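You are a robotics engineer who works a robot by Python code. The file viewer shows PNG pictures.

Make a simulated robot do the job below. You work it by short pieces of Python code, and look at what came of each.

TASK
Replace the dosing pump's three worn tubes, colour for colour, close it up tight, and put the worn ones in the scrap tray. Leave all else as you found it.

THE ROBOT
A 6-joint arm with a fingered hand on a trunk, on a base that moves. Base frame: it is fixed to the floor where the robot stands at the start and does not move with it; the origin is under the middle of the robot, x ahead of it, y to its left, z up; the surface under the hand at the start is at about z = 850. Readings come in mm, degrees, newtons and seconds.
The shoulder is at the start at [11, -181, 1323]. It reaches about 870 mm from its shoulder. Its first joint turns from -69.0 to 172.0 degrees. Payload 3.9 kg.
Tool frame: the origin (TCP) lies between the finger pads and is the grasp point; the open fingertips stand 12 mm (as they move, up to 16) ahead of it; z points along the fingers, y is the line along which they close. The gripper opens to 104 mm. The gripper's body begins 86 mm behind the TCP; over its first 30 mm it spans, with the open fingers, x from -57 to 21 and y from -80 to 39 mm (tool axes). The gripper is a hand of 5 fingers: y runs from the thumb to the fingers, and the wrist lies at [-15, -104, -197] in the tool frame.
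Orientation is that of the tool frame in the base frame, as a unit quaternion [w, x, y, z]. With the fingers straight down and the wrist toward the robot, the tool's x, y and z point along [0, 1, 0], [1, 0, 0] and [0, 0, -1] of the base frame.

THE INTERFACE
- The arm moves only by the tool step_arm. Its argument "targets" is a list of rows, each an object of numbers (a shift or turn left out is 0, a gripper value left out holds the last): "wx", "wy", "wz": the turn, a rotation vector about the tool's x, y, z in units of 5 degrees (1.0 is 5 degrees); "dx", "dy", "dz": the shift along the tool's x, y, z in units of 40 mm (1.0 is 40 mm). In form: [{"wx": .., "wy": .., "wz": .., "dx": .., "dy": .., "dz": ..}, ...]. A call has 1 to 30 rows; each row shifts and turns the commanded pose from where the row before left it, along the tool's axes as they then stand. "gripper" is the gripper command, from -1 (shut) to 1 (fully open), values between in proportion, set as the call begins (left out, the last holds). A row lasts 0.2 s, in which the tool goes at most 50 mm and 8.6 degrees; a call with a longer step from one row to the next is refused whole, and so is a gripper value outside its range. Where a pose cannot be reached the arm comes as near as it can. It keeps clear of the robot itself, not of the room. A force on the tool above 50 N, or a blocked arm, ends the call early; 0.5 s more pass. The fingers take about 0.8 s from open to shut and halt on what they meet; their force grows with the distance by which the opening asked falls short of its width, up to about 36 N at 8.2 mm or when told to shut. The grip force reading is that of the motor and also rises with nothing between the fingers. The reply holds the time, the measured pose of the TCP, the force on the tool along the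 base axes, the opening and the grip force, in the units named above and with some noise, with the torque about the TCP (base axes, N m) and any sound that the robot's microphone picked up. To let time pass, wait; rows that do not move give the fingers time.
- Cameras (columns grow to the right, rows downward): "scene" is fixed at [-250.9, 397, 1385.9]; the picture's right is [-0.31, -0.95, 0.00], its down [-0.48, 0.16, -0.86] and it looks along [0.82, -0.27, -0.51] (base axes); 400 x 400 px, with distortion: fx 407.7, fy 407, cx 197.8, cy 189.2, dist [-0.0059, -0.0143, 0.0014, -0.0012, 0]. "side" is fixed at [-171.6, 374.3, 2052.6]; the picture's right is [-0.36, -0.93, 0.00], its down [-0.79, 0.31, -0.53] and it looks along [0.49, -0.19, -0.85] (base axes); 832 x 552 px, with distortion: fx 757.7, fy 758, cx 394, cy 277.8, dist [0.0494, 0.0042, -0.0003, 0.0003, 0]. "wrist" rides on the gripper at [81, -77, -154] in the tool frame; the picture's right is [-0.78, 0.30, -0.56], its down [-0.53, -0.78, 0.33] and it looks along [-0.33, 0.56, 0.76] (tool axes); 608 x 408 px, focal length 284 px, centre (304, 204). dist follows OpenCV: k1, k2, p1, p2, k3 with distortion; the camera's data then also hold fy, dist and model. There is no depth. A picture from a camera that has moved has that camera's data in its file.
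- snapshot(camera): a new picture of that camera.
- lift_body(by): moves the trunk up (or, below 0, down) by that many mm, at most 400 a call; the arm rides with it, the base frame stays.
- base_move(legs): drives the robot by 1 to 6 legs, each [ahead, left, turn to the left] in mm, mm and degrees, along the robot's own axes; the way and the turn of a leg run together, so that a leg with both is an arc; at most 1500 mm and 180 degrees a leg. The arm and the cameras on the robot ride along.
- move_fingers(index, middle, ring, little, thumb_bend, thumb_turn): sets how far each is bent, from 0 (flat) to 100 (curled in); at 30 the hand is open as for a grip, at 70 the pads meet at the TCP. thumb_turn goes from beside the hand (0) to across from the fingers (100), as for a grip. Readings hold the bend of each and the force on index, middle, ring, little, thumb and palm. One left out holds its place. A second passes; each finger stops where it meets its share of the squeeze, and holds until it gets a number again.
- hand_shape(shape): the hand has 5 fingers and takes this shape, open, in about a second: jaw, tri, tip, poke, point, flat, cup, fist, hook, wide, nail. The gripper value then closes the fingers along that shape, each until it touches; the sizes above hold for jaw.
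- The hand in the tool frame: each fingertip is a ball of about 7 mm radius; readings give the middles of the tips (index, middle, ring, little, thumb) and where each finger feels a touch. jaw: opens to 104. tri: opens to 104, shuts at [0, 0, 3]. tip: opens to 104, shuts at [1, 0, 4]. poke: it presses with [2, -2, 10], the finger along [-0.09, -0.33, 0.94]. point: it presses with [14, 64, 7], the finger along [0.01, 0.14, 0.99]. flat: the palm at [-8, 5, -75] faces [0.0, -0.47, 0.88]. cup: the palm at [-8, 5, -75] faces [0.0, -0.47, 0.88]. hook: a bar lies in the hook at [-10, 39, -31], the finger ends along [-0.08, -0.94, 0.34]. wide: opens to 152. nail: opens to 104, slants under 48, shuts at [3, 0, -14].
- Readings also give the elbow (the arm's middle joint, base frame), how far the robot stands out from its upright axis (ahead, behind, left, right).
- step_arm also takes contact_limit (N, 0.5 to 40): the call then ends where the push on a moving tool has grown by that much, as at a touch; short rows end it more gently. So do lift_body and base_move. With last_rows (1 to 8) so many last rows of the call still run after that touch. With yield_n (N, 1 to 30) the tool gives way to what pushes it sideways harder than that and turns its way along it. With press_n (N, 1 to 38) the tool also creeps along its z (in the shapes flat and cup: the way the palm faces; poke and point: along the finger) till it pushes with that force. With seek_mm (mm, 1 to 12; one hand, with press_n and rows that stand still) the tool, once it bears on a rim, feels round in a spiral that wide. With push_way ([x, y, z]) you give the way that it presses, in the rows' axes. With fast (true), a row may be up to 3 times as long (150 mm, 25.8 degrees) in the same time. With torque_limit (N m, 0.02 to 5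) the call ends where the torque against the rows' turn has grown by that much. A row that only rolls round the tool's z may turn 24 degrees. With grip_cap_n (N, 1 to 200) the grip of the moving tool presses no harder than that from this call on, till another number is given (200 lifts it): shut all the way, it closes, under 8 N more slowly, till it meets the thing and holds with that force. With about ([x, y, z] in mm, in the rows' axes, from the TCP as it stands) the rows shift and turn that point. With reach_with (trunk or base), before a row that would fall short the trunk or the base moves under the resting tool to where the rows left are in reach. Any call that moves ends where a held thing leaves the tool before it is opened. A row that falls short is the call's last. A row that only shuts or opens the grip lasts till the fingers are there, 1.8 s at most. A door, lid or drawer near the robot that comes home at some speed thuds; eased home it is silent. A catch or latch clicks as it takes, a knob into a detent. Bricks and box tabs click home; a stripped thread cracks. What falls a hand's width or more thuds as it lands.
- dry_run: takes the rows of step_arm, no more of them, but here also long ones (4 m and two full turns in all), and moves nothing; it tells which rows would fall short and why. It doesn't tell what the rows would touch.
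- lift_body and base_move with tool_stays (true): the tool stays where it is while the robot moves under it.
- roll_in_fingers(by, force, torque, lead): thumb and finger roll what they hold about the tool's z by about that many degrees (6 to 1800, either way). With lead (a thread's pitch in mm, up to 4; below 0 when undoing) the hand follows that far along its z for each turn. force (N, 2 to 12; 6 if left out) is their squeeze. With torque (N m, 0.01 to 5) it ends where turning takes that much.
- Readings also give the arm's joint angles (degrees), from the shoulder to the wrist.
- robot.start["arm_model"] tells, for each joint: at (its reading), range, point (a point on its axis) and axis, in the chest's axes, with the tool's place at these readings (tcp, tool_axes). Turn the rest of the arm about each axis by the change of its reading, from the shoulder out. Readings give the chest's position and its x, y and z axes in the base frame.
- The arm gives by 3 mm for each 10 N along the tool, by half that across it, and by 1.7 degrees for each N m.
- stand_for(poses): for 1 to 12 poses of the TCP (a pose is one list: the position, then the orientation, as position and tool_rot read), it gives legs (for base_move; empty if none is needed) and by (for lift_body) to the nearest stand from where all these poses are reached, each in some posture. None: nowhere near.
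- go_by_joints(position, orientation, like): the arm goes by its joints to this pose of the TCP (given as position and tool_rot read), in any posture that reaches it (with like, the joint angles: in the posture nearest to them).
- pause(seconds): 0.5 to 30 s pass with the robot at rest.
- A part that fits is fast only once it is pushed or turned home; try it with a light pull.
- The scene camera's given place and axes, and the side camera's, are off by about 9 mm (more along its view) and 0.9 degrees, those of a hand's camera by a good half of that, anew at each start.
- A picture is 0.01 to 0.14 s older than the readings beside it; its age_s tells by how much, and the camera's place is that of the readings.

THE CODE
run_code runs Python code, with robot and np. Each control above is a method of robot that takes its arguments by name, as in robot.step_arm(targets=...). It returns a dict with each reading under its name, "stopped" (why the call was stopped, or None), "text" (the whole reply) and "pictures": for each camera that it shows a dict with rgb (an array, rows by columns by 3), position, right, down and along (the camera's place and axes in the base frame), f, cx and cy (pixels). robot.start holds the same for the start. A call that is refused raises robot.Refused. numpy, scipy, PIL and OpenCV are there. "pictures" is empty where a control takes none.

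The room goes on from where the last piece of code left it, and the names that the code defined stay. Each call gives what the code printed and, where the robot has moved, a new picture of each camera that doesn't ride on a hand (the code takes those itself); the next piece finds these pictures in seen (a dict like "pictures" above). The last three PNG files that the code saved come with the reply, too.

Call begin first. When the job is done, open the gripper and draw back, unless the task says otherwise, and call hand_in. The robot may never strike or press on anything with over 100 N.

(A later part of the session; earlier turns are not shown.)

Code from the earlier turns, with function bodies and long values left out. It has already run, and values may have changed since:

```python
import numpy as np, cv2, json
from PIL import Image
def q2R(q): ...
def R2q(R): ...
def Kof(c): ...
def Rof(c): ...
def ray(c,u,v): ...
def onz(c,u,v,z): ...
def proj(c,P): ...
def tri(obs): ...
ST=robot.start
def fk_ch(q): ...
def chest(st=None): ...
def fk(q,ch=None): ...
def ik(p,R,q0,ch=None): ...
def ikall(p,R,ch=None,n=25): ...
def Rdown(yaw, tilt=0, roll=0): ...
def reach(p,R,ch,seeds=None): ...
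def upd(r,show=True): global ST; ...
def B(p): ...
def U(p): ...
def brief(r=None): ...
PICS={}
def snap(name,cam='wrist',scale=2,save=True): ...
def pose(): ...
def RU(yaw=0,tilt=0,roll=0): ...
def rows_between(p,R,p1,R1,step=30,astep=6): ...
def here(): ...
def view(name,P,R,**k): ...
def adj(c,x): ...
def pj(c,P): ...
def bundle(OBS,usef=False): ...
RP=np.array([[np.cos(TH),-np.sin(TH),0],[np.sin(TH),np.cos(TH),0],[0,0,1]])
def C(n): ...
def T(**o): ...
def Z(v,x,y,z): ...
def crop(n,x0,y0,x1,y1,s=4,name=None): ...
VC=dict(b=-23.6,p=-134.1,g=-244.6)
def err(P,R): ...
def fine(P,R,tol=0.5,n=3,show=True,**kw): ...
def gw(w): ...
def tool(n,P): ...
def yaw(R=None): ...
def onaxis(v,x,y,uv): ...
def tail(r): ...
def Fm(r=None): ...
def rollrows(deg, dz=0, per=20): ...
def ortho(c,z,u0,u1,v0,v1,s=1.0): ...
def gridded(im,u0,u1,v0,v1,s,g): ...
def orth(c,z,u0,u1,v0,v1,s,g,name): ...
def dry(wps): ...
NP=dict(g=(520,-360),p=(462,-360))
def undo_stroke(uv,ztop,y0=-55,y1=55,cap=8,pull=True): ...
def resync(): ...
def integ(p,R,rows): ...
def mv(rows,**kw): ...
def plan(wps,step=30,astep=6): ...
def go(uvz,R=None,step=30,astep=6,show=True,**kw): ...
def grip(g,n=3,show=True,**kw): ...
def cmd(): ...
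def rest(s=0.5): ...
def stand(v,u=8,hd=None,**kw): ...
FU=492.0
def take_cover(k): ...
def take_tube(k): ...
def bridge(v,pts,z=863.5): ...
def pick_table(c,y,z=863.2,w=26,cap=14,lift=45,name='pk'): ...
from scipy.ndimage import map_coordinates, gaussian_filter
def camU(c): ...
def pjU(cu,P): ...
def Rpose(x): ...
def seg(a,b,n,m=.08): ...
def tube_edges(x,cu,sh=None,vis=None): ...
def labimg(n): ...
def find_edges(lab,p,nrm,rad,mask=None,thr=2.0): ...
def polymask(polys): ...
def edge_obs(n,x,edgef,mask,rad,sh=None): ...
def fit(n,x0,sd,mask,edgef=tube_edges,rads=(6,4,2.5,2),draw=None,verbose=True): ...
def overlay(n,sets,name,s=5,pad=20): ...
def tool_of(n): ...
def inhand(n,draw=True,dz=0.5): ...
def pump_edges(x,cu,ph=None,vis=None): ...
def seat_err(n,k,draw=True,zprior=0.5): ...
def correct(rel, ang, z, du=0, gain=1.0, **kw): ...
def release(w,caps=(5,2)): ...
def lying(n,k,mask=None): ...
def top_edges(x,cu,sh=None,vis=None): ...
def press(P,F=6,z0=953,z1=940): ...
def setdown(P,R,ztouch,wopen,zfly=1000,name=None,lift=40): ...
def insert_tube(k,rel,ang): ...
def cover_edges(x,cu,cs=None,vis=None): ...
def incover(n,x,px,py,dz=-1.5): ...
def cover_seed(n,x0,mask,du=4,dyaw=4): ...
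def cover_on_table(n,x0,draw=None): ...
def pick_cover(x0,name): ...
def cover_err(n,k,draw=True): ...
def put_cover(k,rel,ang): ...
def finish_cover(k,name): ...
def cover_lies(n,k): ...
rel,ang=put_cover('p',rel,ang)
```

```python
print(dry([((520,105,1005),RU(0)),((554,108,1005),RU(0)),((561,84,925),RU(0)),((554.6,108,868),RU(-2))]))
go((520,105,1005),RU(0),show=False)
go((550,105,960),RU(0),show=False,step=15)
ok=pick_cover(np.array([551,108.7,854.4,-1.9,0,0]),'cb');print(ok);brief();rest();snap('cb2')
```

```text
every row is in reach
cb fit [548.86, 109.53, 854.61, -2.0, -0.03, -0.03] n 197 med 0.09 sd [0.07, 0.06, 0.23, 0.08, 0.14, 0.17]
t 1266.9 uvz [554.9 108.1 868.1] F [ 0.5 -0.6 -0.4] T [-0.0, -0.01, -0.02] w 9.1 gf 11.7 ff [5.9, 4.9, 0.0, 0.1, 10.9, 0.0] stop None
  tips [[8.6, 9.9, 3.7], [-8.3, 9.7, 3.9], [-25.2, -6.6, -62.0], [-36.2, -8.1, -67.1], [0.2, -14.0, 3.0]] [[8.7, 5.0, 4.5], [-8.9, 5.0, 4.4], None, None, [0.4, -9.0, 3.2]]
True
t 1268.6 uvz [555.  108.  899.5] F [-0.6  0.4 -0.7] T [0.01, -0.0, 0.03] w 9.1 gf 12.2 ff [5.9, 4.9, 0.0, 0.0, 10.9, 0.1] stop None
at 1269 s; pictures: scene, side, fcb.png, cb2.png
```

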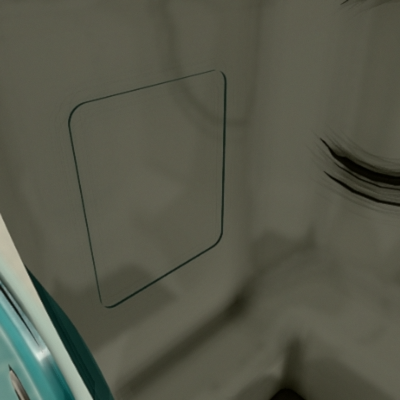

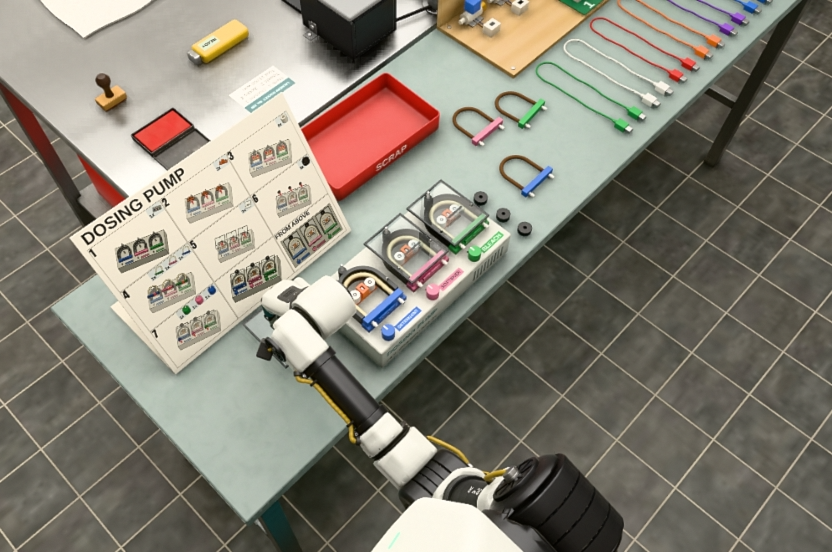

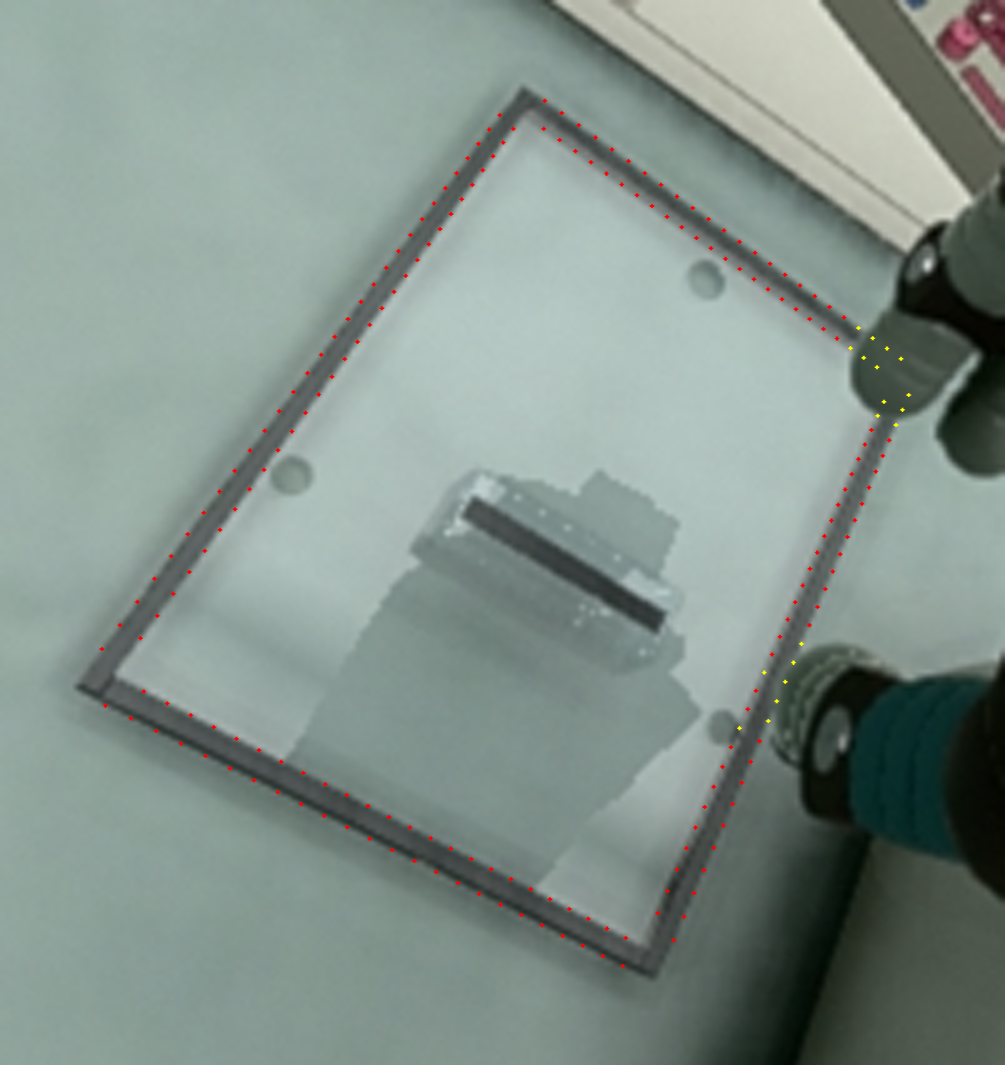

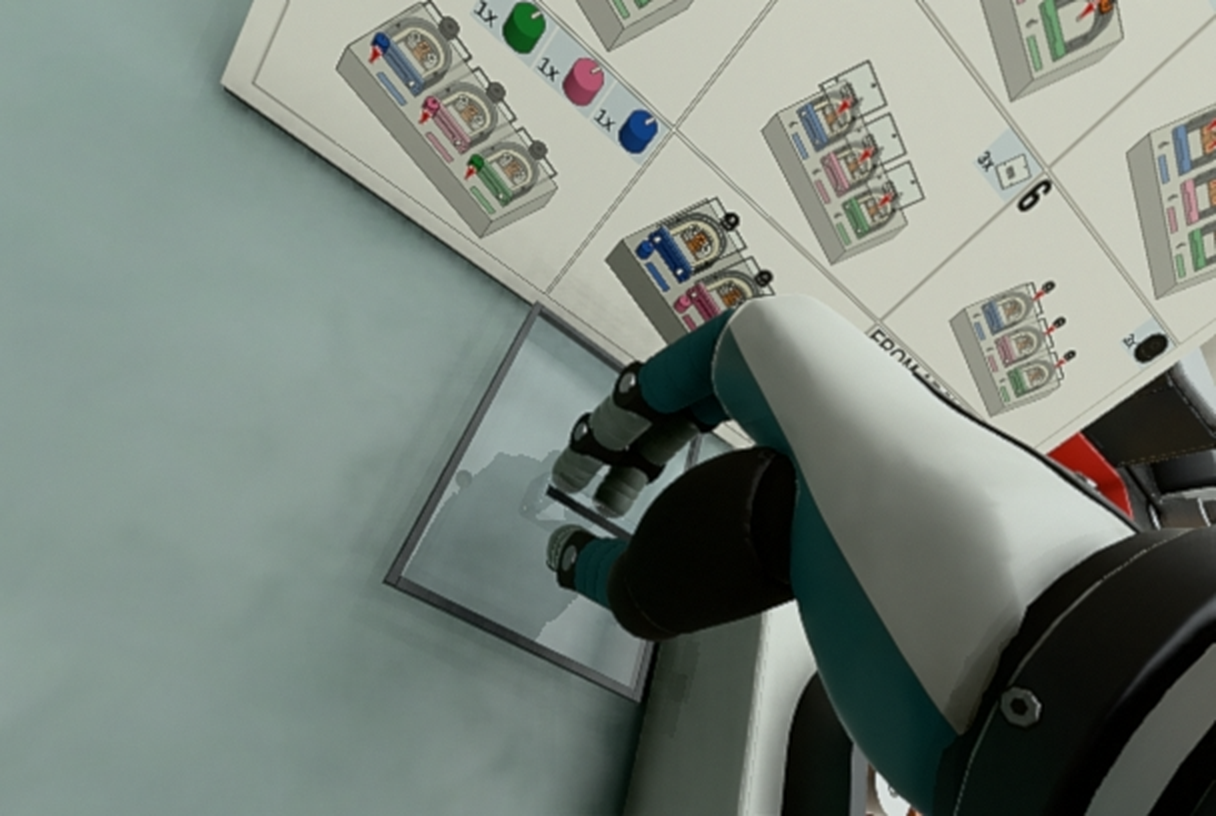

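```python
go((540,107,960),RU(0),step=15,show=False)
go((510,105,1000),RU(0),step=15,show=False)
go((FU+1,VC['b'],1000),RU(0),step=20)
go((FU+1,VC['b'],980),RU(0),step=5,contact_limit=3);rest();snap('k2')
rel,ang=cover_err('k2','b')
```

```text
t 1274.0 uvz [491.3 -20.3 999.4] F [ 0.3 -0.3 -0.7] T [0.01, 0.02, -0.02] w 9.0 gf 12.5 ff [6.5, 5.0, 0.1, 0.0, 11.6, 0.0] stop None
t 1275.3 uvz [493.6 -24.  979.8] F [-1.1  0.1 -0.8] T [0.0, 0.03, 0.0] w 9.2 gf 11.5 ff [7.1, 4.3, 0.0, 0.0, 11.3, 0.0] stop None
k2 cover-seat [-1.71, 1.51, 23.97] ypr [-0.27, 0.13, 0.11] | pump [ 1.  -0.7  0.5  0.2 -0.1 -0.1] cover-tcp [ -6.4  -0.2 -14.5] stud dv 1.18
at 1276 s; pictures: scene, side, k2.png, fk2.png
```

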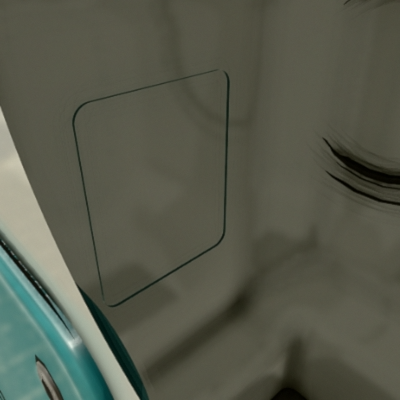

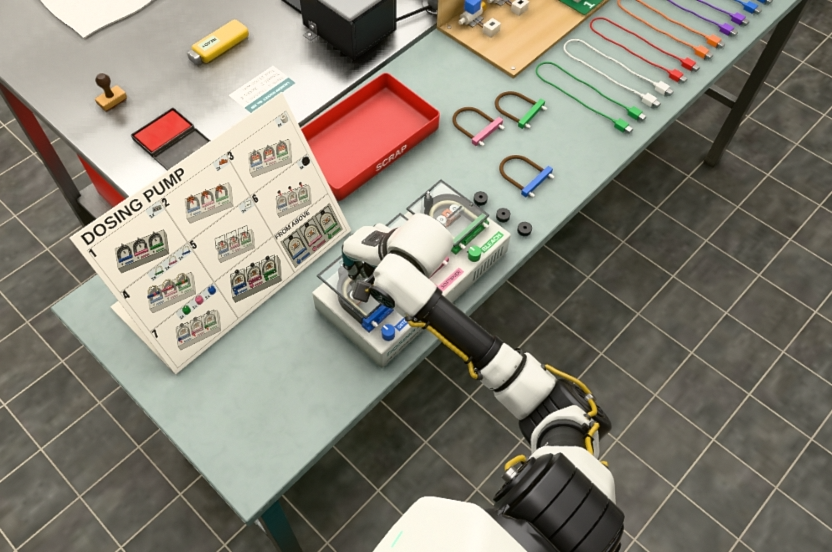

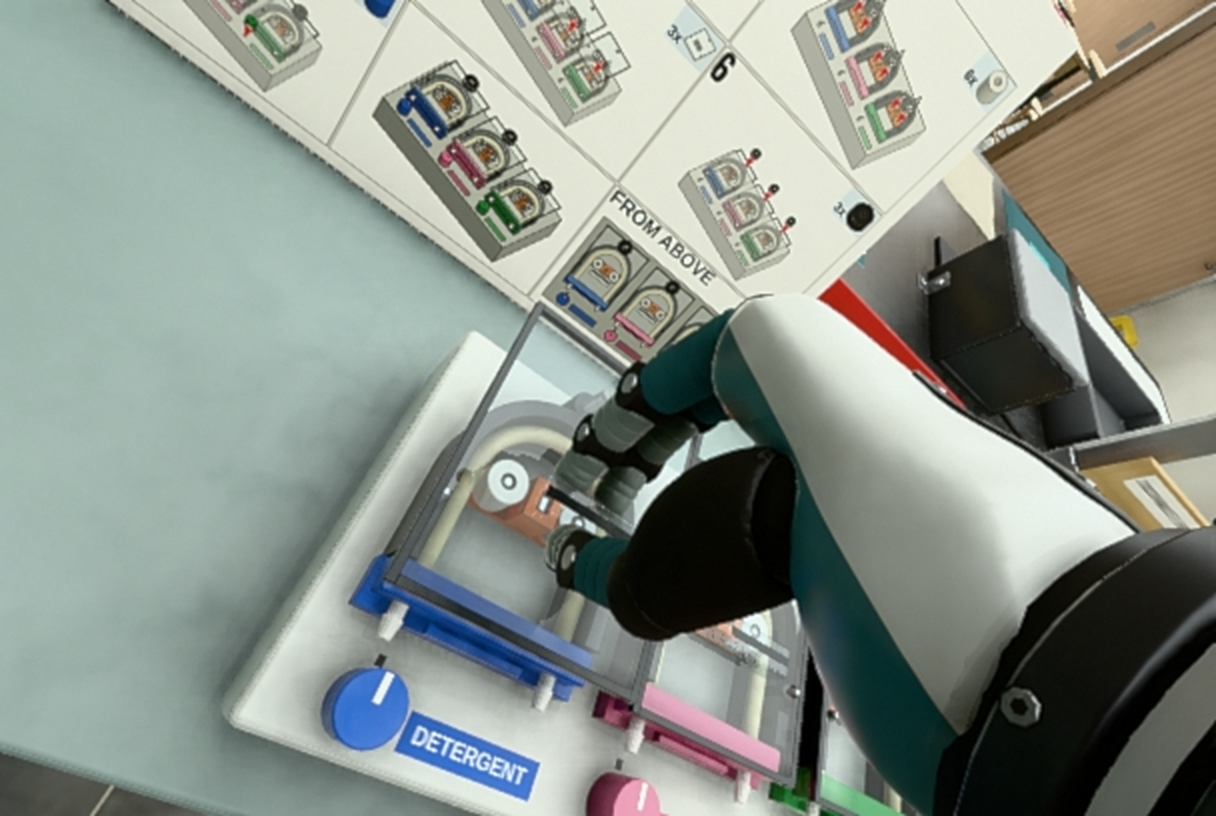

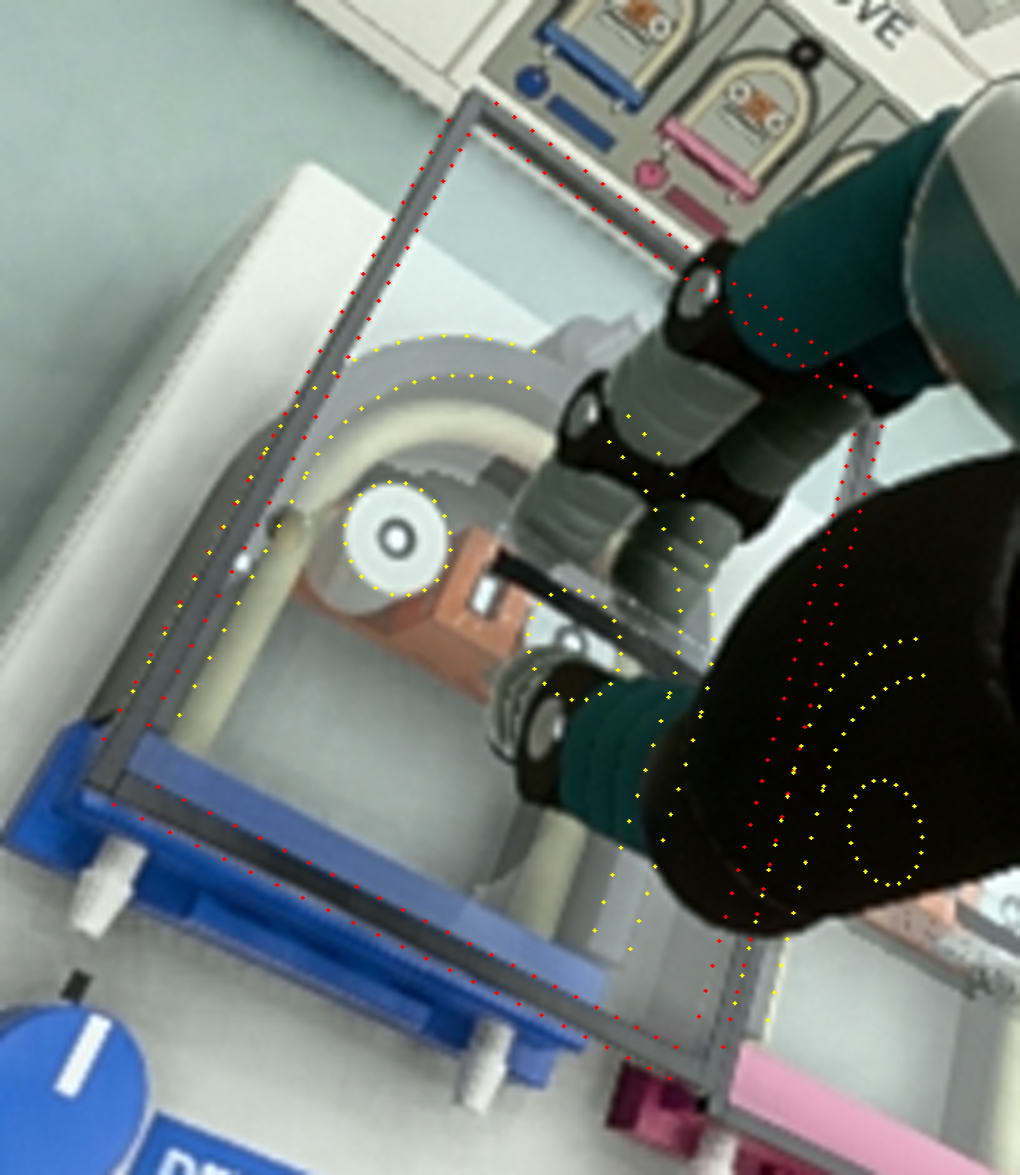

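```python
rel,ang=put_cover('b',rel,ang);brief();snap('k4')
```

```text
k3 cover-seat [0.65, -1.73, 19.55] ypr [0.5, 0.43, 0.21] | pump [ 0.6 -1.5  0.6  0.1 -0.  -0.1] cover-tcp [ -6.6  -0.6 -14.3] stud dv -1.11
k3 cover-seat [0.46, 0.97, 20.27] ypr [1.16, -2.97, -0.57] | pump [ 0.2 -1.4  1.   0.2  0.  -0.2] cover-tcp [ -6.1   0.6 -14.2] stud dv 2.4
k3 cover-seat [-0.08, 0.41, 18.9] ypr [-0.44, 1.04, -0.87] | pump [ 0.  -0.8  1.7  0.2  0.1 -0.1] cover-tcp [ -6.2   0.4 -16. ] stud dv -0.13
[493.8 -25.  968.9] [ 0.8  0.2 -0.9] False
k4 cover-seat [0.31, -0.92, 12.5] ypr [0.7, 0.85, 0.75] | pump [-0.  -0.7  1.1 -0.  -0.  -0.1] cover-tcp [ -6.   -0.7 -15.2] stud dv -0.06
[494.2 -23.  965.7] [ 0.3  0.2 -0.4] False
k4 cover-seat [-3.45, 0.81, 9.5] ypr [-0.06, -0.79, 2.15] | pump [ 1.6 -0.8  1.4  0.  -0.  -0. ] cover-tcp [ -8.9  -0.  -14.7] stud dv 0.74
[494.9 -22.5 953. ] [-0.8 -0.6 -0.5] True
k4 cover-seat [3.34, -2.09, -1.9] ypr [-0.4, -1.36, -0.18] | pump [-0.6  0.1  0.8  0.2 -0.   0. ] cover-tcp [ -5.7  -1.  -15.2] stud dv -2.59
t 1290.1 uvz [494.9 -22.5 953. ] F [-1.1 -1.2 -1. ] T [-0.0, -0.03, 0.04] w 9.2 gf 11.4 ff [6.2, 5.2, 0.0, 0.1, 12.4, 0.1] stop None
at 1290 s; pictures: scene, side, fk4.png, k4.png
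```

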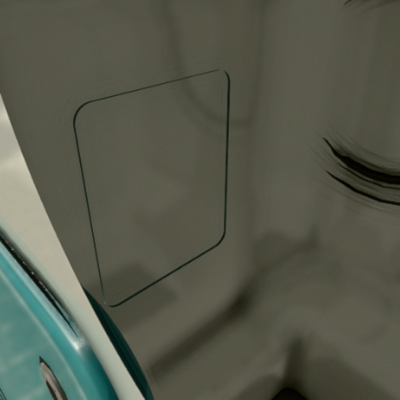

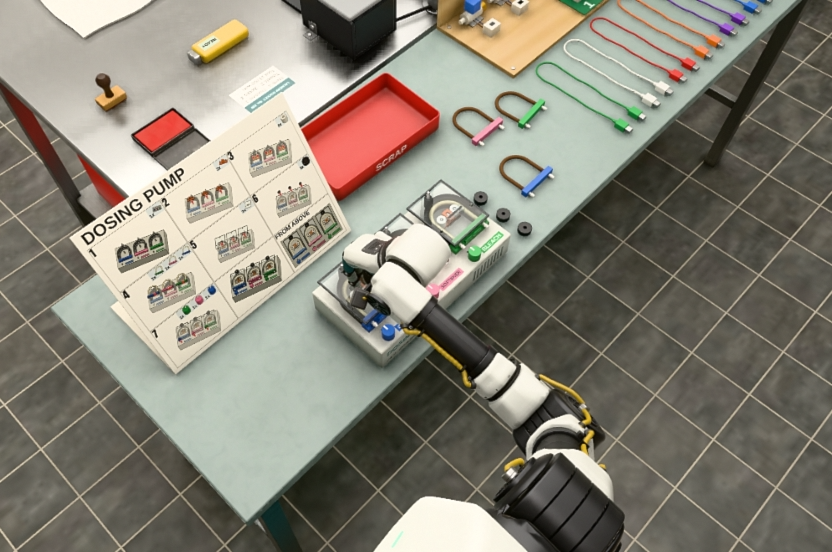

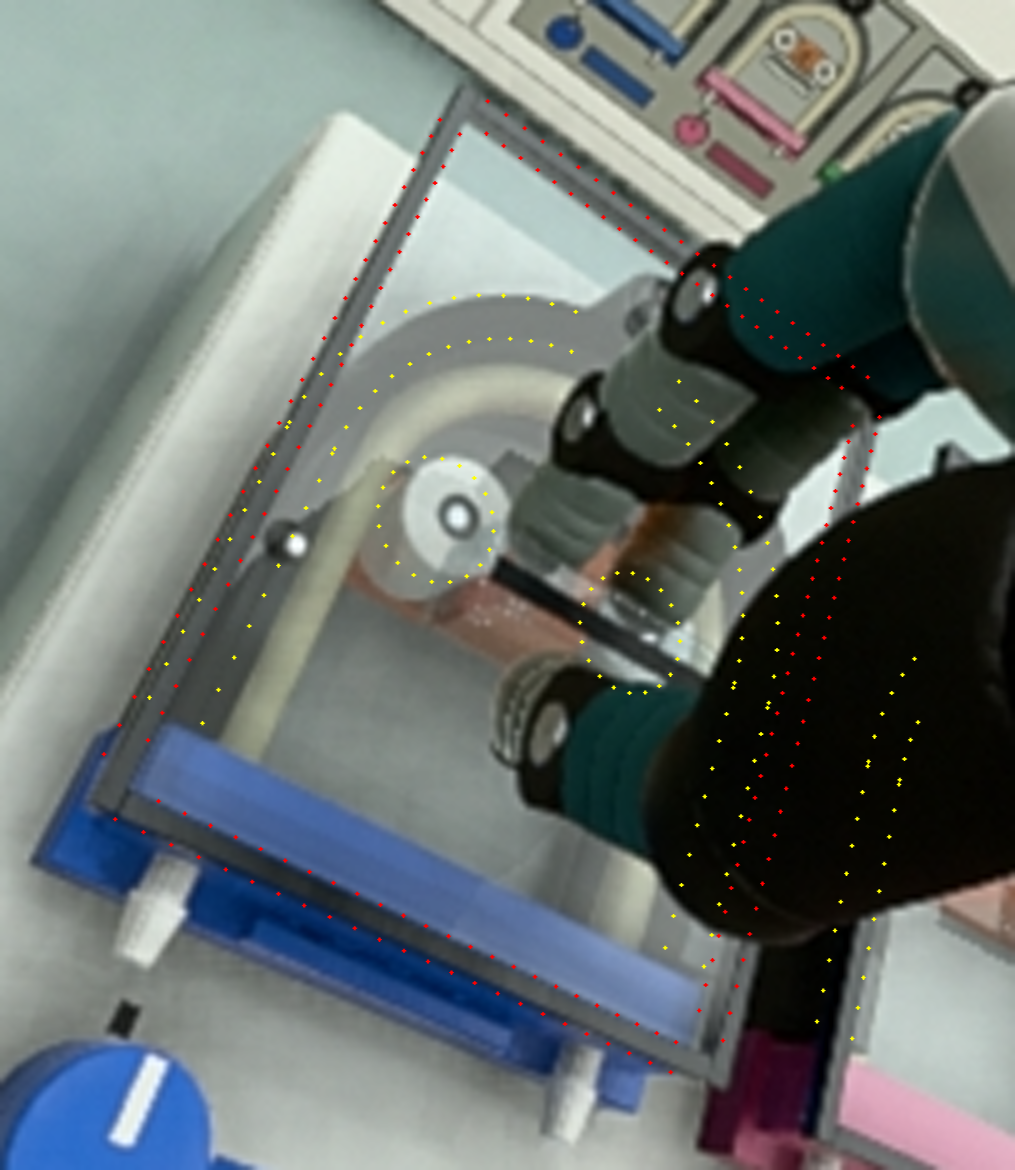

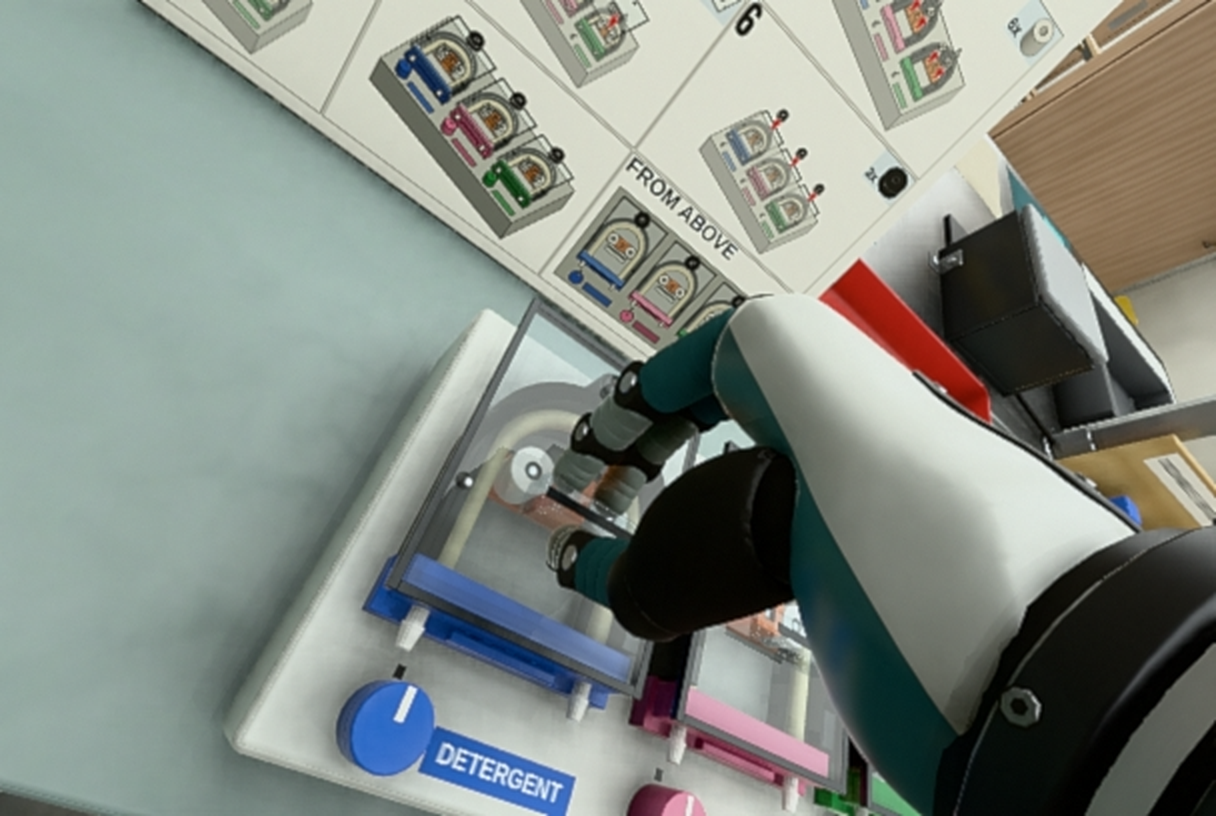

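```python
finish_cover('b','cbz');crop('cbz',240,280,700,760,5)
```

```text
[494.8 -22.7 952.9] [0.2 0.1 0.6]
[494.9 -22.6 952.7] [-0.7 -0.3  2.9]
eased [1.8, 2.2, 0.1, 0.0, 3.5, 0.1] [ 0.1 -0.1  3.1]
cbz b cover-seat [0.93, 0.9, -0.35] [-0.1, -0.4, -0.36]
at 1299 s; pictures: scene, side, cbz.png, cbzc.png
```

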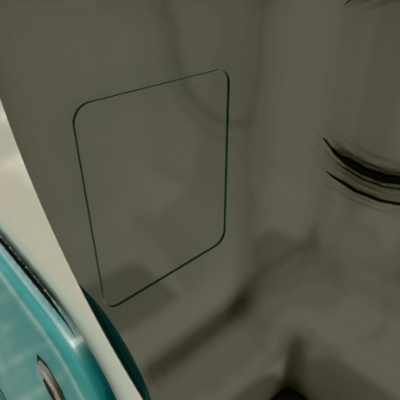

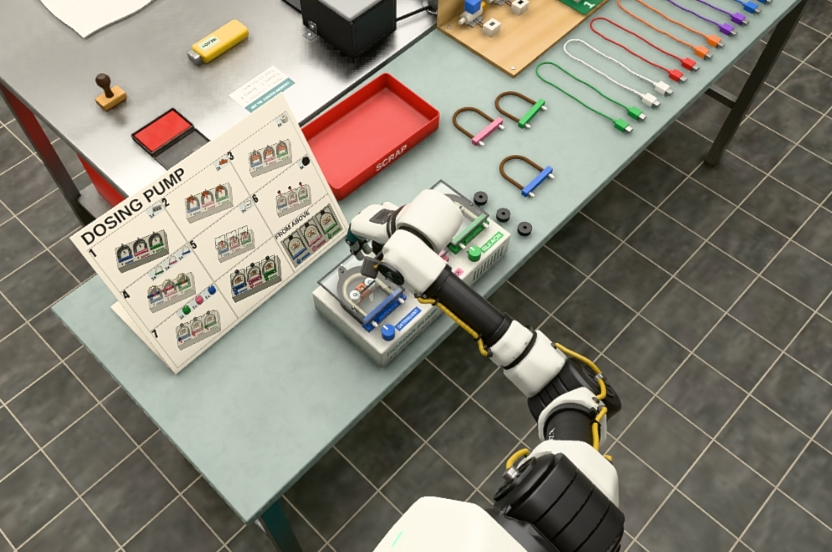

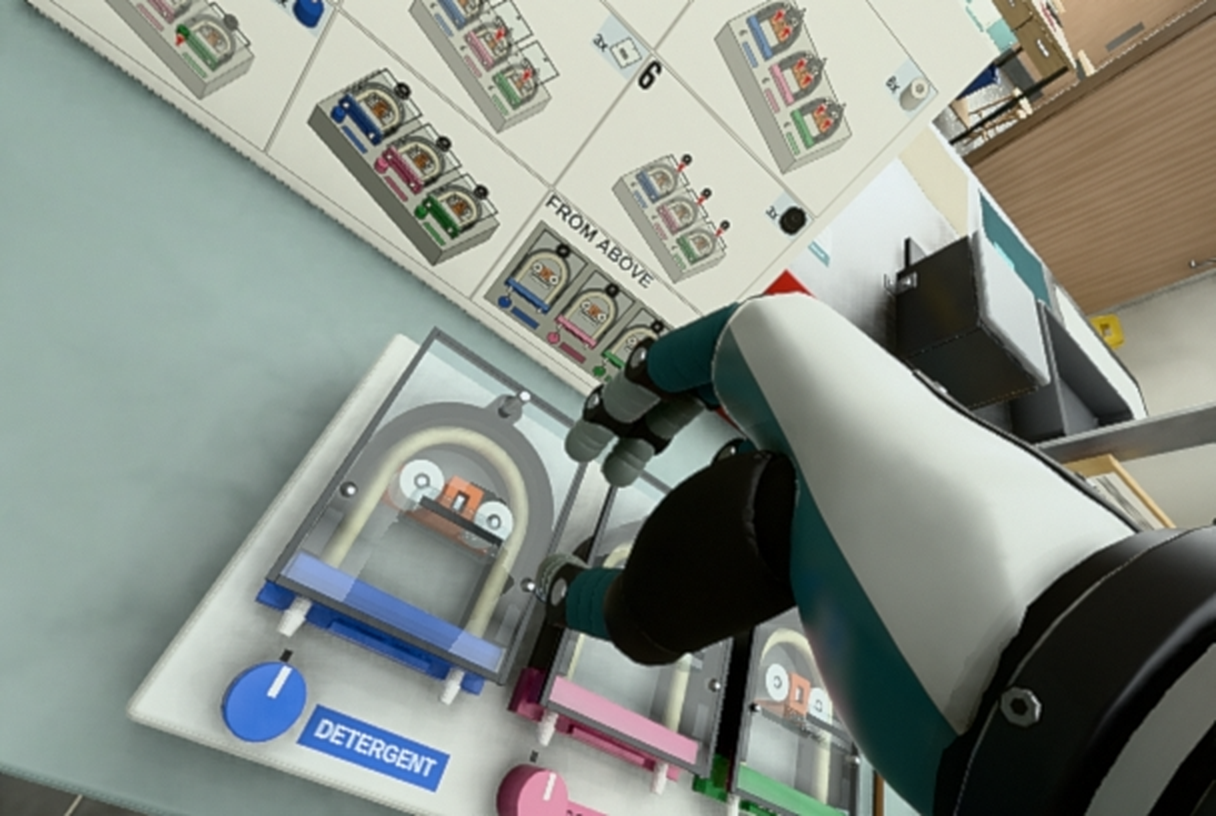

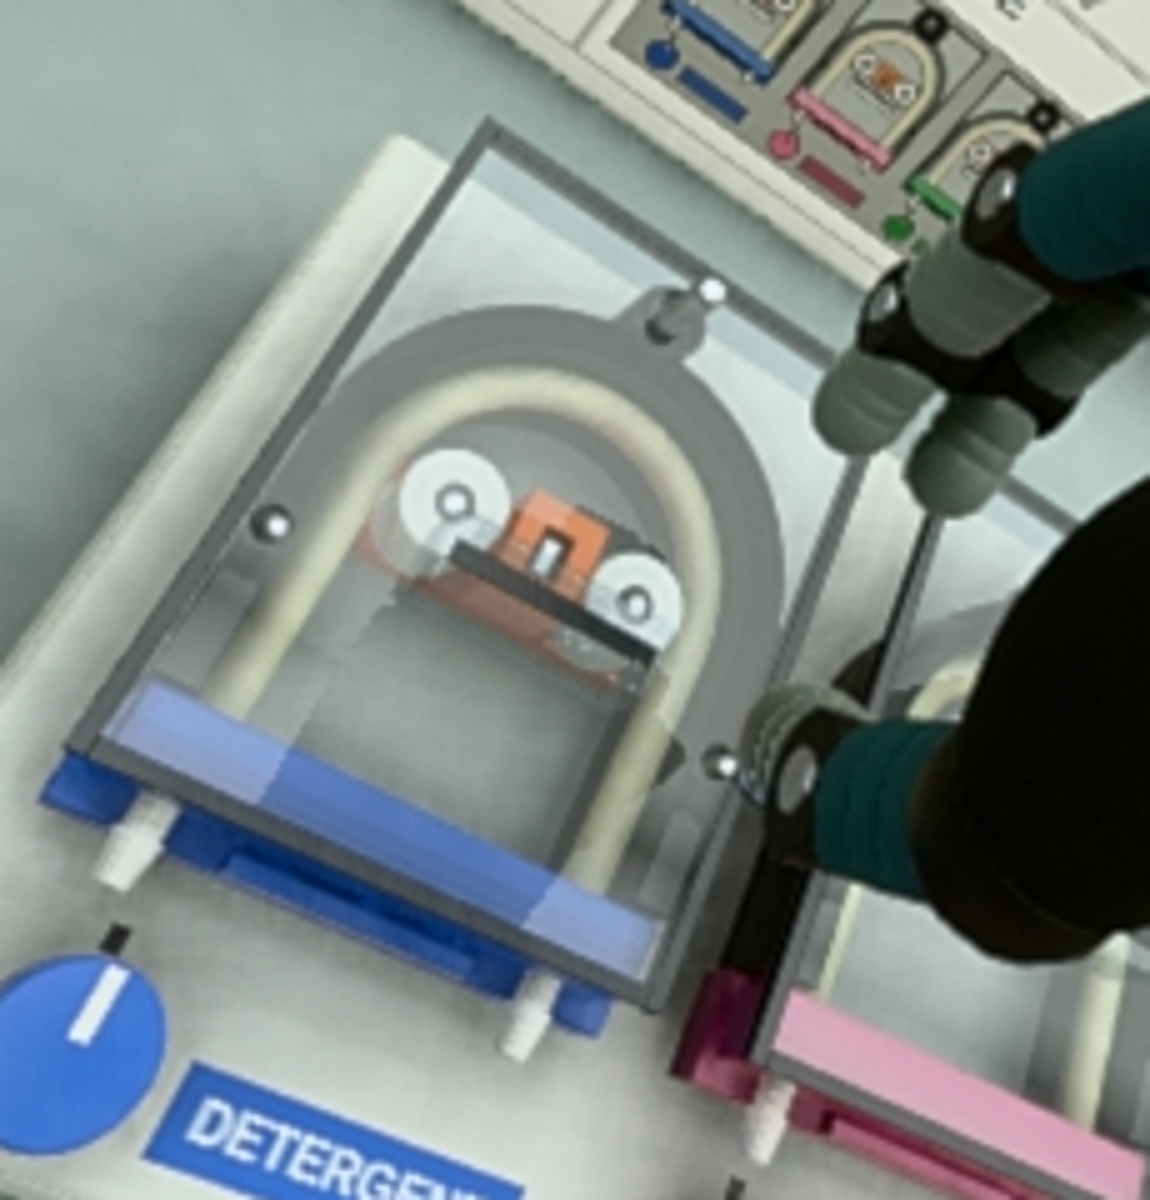

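```python
print(list(PICS.keys()))
print(NP)
go((500,VC['b']-25,1010),RU(0),show=False)
upd(robot.hand_shape(shape='tip'),False);resync()
grip(gw(40),n=2,grip_cap_n=8)
stand(50)
print(dry([((521.5,-359.5,1010),RU(0)),((521.5,-359.5,864),RU(0))]))
go((521.5,-359.5,1005),RU(0))
go((521.5,-359.5,900),RU(0),step=15,contact_limit=3);rest();snap('ng0')
```

```text
['w1', 'w2', 'v1', 'v2', 'v3', 'v4', 'v5', 'v6', 'v7', 'v8', 'v9', 'tri', 'tip', 't1', 't2', 't3', 't4', 't5', 't6', 't7', 't8', 't9', 'W0', 't10', 't11', 't12', 't13', 't14', 't15', 't16', 't17', 'c1', 'c2', 'c3', 'c4', 'c5', 'c6a', 'c6', 'cvp0', 'cvp1', 'cvp2', 'c7a', 'c7', 'c8', 'cvg0', 'cvg1', 'cvg2', 'c9a', 'c9', 'h1', 'h2', 'h3', 'g0', 'g1', 'g2', 'g3', 'g4', 'g5', 'g6a', 'g6', 'g7', 'wp0', 'wp1', 'wp2', 'g8a', 'g8', 'g9', 'np0', 'np1', 'np2', 'np3a', 'np3', 'np4', 'np50', 'np51', 'np52', 'np6', 'i1', 'i2', 'i3', 'i4', 'i5', 'i6', 'tmp', 'wb0', 'wb1', 'wb2', 'b1', 'b2', 'b30', 'b31', 'b32', 'i7', 'l1', 'n1', 'n20', 'n21', 'n22', 'i8', 'i9', 'k1', 'k2', 'k3', 'k4', 'k5', 'cp', 'cp2', 'cpz', 'cb', 'cb2', 'cbz']
{'g': (np.float64(520.5667067469931), np.float64(-359.07797224203046)), 'p': (np.float64(462.9607781358309), np.float64(-359.6897854984854)), 'b': (np.float64(412.2909755985953), np.float64(-361.6408409572685))}
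t 1301.8 uvz [ 500.1  -48.8 1009.9] F [ 0.8 -0.2 -0.3] T [0.01, 0.02, 0.01] w 40.9 gf 0.1 ff [0.1, 0.1, 0.0, 0.1, 0.1, 0.1] stop None
  tips [[0.0, 27.1, 3.7], [-8.9, -4.5, -47.0], [-24.8, -6.8, -55.7], [-35.8, -8.4, -61.7], [0.0, -27.5, 3.5]] None
base [10.3 43.5  0. ] 0.5 tcp [ 502.  -366.  1008.9] 0.6 None
every row is in reach
t 1306.0 uvz [ 522.1 -357.2 1005.7] F [0.1 0.5 0. ] T [0.01, -0.03, 0.0] w 40.7 gf 0.0 ff [0.0, 0.0, 0.1, 0.1, 0.0, 0.0] stop None
t 1310.7 uvz [ 522.8 -359.2  900.7] F [-0.7 -0.3  0.2] T [0.02, 0.04, 0.03] w 40.7 gf 0.0 ff [0.1, 0.1, 0.0, 0.0, 0.1, 0.1] stop None
at 1311 s; pictures: scene, side, ng0.png
```

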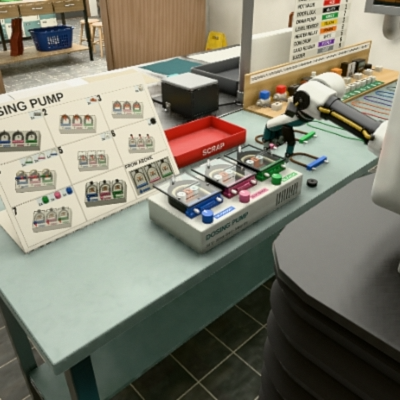

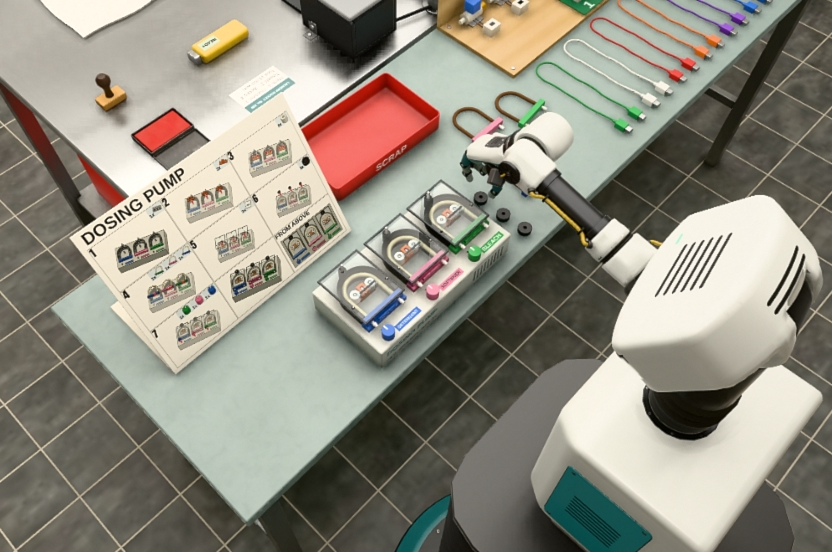

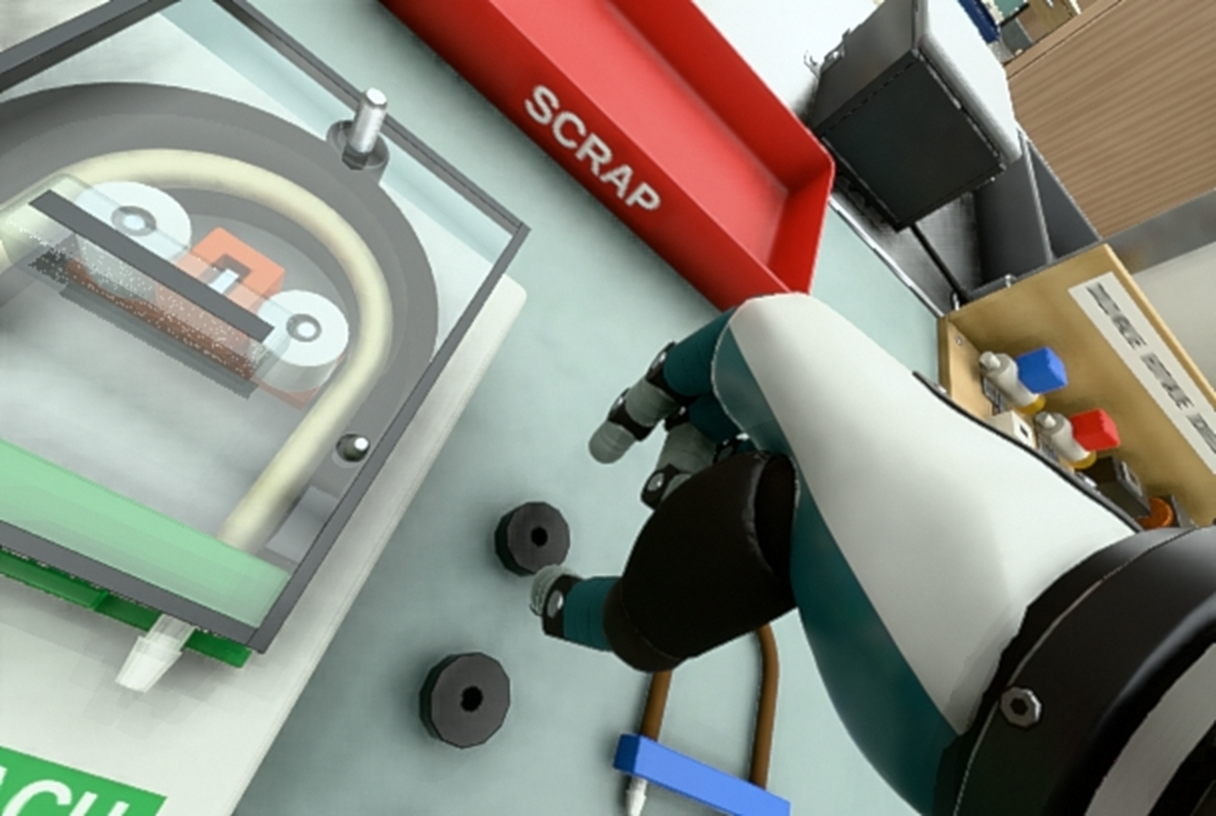

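```python
print(Z('ng0',539,537,865),Z('ng0',471,699,865), Z('ng0',374,97,954))
crop('ng0',400,480,620,760,8)
```

```text
[ 521.5 -360.9  865. ] [ 462.8 -360.4  865. ] [ 558.3 -244.5  954. ]
at 1311 s; pictures: ng0c.png
```

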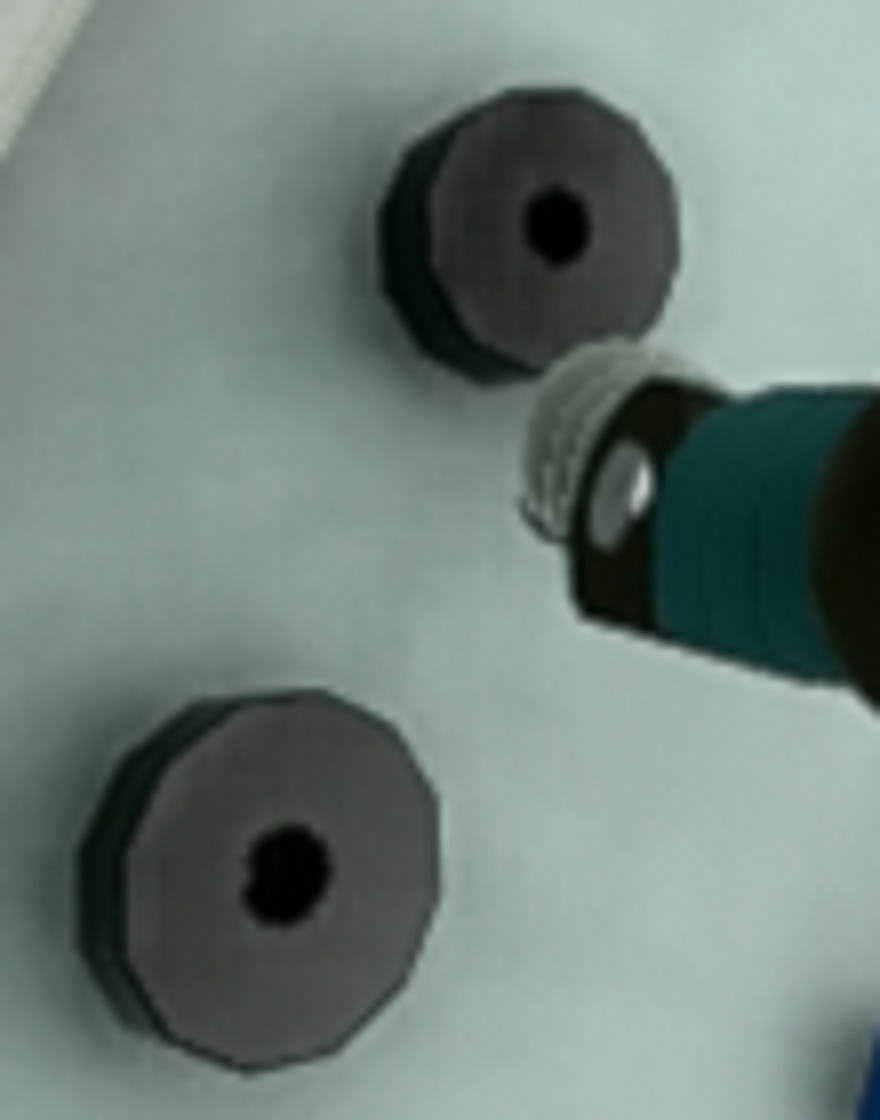

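```python
def hole(n,P,rad=4.5,show=False):
    cu=camU(C(n));p=pjU(cu,np.array(P,float))[0];g=PICS[n]['rgb'].astype(float).mean(2)
    yy,xx=np.mgrid[:g.shape[0],:g.shape[1]]+.5
    gs=cv2.GaussianBlur(g,(0,0),2.0);ring=cv2.GaussianBlur(g,(0,0),5.0)
    m=np.hypot(xx-p[0],yy-p[1])<rad+3
    i=np.argmin(np.where(m,gs+.0*ring,1e9));p=np.array([xx.flat[i],yy.flat[i]])
    for it in range(4):
        r=np.hypot(xx-p[0],yy-p[1]);bg=np.median(g[(r>7.5)&(r<10)]);lo=g[r<2.5].mean()
        w=np.clip((bg-g)/(bg-lo+1e-6)-.25,0,.5)*(r<8)
        p=np.array([(w*xx).sum(),(w*yy).sum()])/w.sum()
    if show: print('hole px2',(p*2).round(1),'bg',bg.round(),'lo',lo.round(),'r',np.sqrt(w.sum()*2/np.pi).round(2))
    return Z(n,p[0]*2,p[1]*2,P[2]),p
def flats(n,c,mask=None):
    cu=camU(C(n));g=PICS[n]['rgb'].astype(float).mean(2)
    a=np.radians(np.arange(-150,-10,2.));rs=np.arange(10,16,.05);out=[]
    for t in a:
        P=np.c_[c[0]+rs*np.cos(t),c[1]+rs*np.sin(t),0*rs+c[2]];p=pjU(cu,P)-.5
        v=map_coordinates(g,[p[:,1],p[:,0]],order=3);d=np.gradient(v);out.append(rs[np.argmax(d)])
    return np.degrees(a),np.array(out)
for P in[(521.5,-360.9,865),(462.8,-360.4,865)]:
    c,p=hole('ng0',P,show=True);print(c)
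for pts,c in(([(575,90),(637,125),(675,185),(678,255),(510,90)],(521.5,-360.9)),([(320,690),(395,730),(437,795),(440,880),(405,975),(335,1050),(245,1072)],(462.8,-360.4))):
    for x,y in pts:
        q=Z('ng0',400+x/4,480+y/4,865)[:2]-c;print(np.hypot(*q).round(1),np.degrees(np.arctan2(q[1],q[0])).round(1)%30,end=' | ')
    print()
for n in['t5','t6','t7','t8','t9','t10','t11','t12','t13','t14','t15','t16','t17']: print(n,U(PICS[n]['tcp']))
```

```text
hole px2 [539.1 536.7] bg 49.0 lo 1.0 r 4.35
[ 521.6 -360.9  865. ]
hole px2 [471.6 699. ] bg 69.0 lo 1.0 r 5.76
[ 462.9 -360.6  865. ]
13.7 15.6 | 14.0 13.899999999999999 | 14.2 14.799999999999997 | 13.7 16.5 | 13.8 15.700000000000003 | 
14.0 14.1 | 13.9 12.0 | 14.3 14.799999999999997 | 13.9 18.200000000000003 | 13.6 17.299999999999997 | 13.8 15.300000000000011 | 13.7 13.699999999999989 | 
t5 [ 557.3 -245.4  972.7]
t6 [ 530.7 -290.2  991.1]
t7 [ 557.7 -245.5  957.6]
t8 [ 556.5 -244.2  965.3]
t9 [ 557.  -243.1  999.5]
t10 [ 520.5 -360.5  863.2]
t11 [ 518.2 -359.4  902.4]
t12 [ 558.9 -134.4  953.6]
t13 [557.6 -24.3 964. ]
t14 [559.  -23.  998.4]
t15 [ 411.  -360.3  864.7]
t16 [ 408.4 -363.7  898.9]
t17 [ 559.6  -25.1 1000. ]
at 1311 s; pictures: none, as the robot has not moved
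```

```python
def tcp_of(n):
    c=PICS[n];Rt=RP.T@c['R'];return U(c['position'])-Rt@np.array([82.1,-76.7,-154.1]),Rt
def pick_nut(c,name):
    go((c[0],c[1],max(cmd()[2],900)),RU(0),show=False)
    grip(gw(40),n=1,show=False,grip_cap_n=8)
    go((c[0],c[1],900),RU(0),step=15,contact_limit=3,show=False)
    go((c[0],c[1],882),RU(0),step=6,contact_limit=3,show=False);rest();snap('tmp',save=False)
    h,p=hole('tmp',(c[0],c[1],865),show=True);t,Rt=tcp_of('tmp');d=h-t;print('hole',h,'tcp',t.round(1),'d',d.round(1))
    if np.hypot(*d[:2])>5: return False
    p=cmd();go((p[0]+d[0],p[1]+d[1],864),RU(0),step=2,contact_limit=2.5,show=False)
    if ST['stopped']: brief();return False
    rest();snap(name+'0',save=False)
    h,p=hole(name+'0',(c[0],c[1],865),show=True);t,Rt=tcp_of(name+'0');d=h-t;print('hole',h,'tcp',t.round(1),'d',d.round(1))
    grip(-1,grip_cap_n=8,n=3);rest();snap(name+'1',save=False)
    if min(ST['finger forces'][0],ST['finger forces'][4])<2: return False
    p=cmd();go((p[0],p[1],900),None,step=6,contact_limit=6,show=False);rest();snap(name+'2');brief()
    return not ST['stopped']
print(pick_nut((521.6,-360.9),'ng'))
im=[Image.fromarray(PICS['ng'+s]['rgb']).crop((255,210,335,310)).resize((480,600),Image.BICUBIC) for s in'012'];Image.fromarray(np.hstack(im)).save('ngc.png')
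```

```text
hole px2 [556.7 524. ] bg 33.0 lo 1.0 r 5.17
hole [ 520.4 -359.1  865. ] tcp [ 522.7 -361.3  881.7] d [ -2.3   2.2 -16.7]
hole px2 [596.5 509.5] bg 16.0 lo 1.0 r 5.59
hole [ 522.  -360.8  865. ] tcp [ 519.3 -358.6  864.1] d [ 2.7 -2.2  0.9]
t 1319.9 uvz [ 518.9 -358.5  863.3] F [ 0.5 -0.2  0.4] T [-0.01, 0.0, -0.01] w 23.6 gf 7.6 ff [6.8, 0.1, 0.1, 0.0, 6.9, 0.1] stop None
  tips [[1.0, 17.8, 4.0], [-8.1, -3.4, -55.3], [-24.3, -8.0, -63.0], [-35.7, -6.6, -68.8], [-0.1, -18.5, 3.0]] [[0.1, 14.2, 4.1], None, None, None, [0.5, -11.5, 3.2]]
t 1322.9 uvz [ 519.7 -359.2  900.3] F [ 0.3  1.1 -1.1] T [-0.02, -0.0, -0.03] w 24.0 gf 8.1 ff [6.8, 0.0, 0.0, 0.1, 6.8, 0.1] stop None
True
at 1323 s; pictures: scene, side, ng2.png, ngc.png
```

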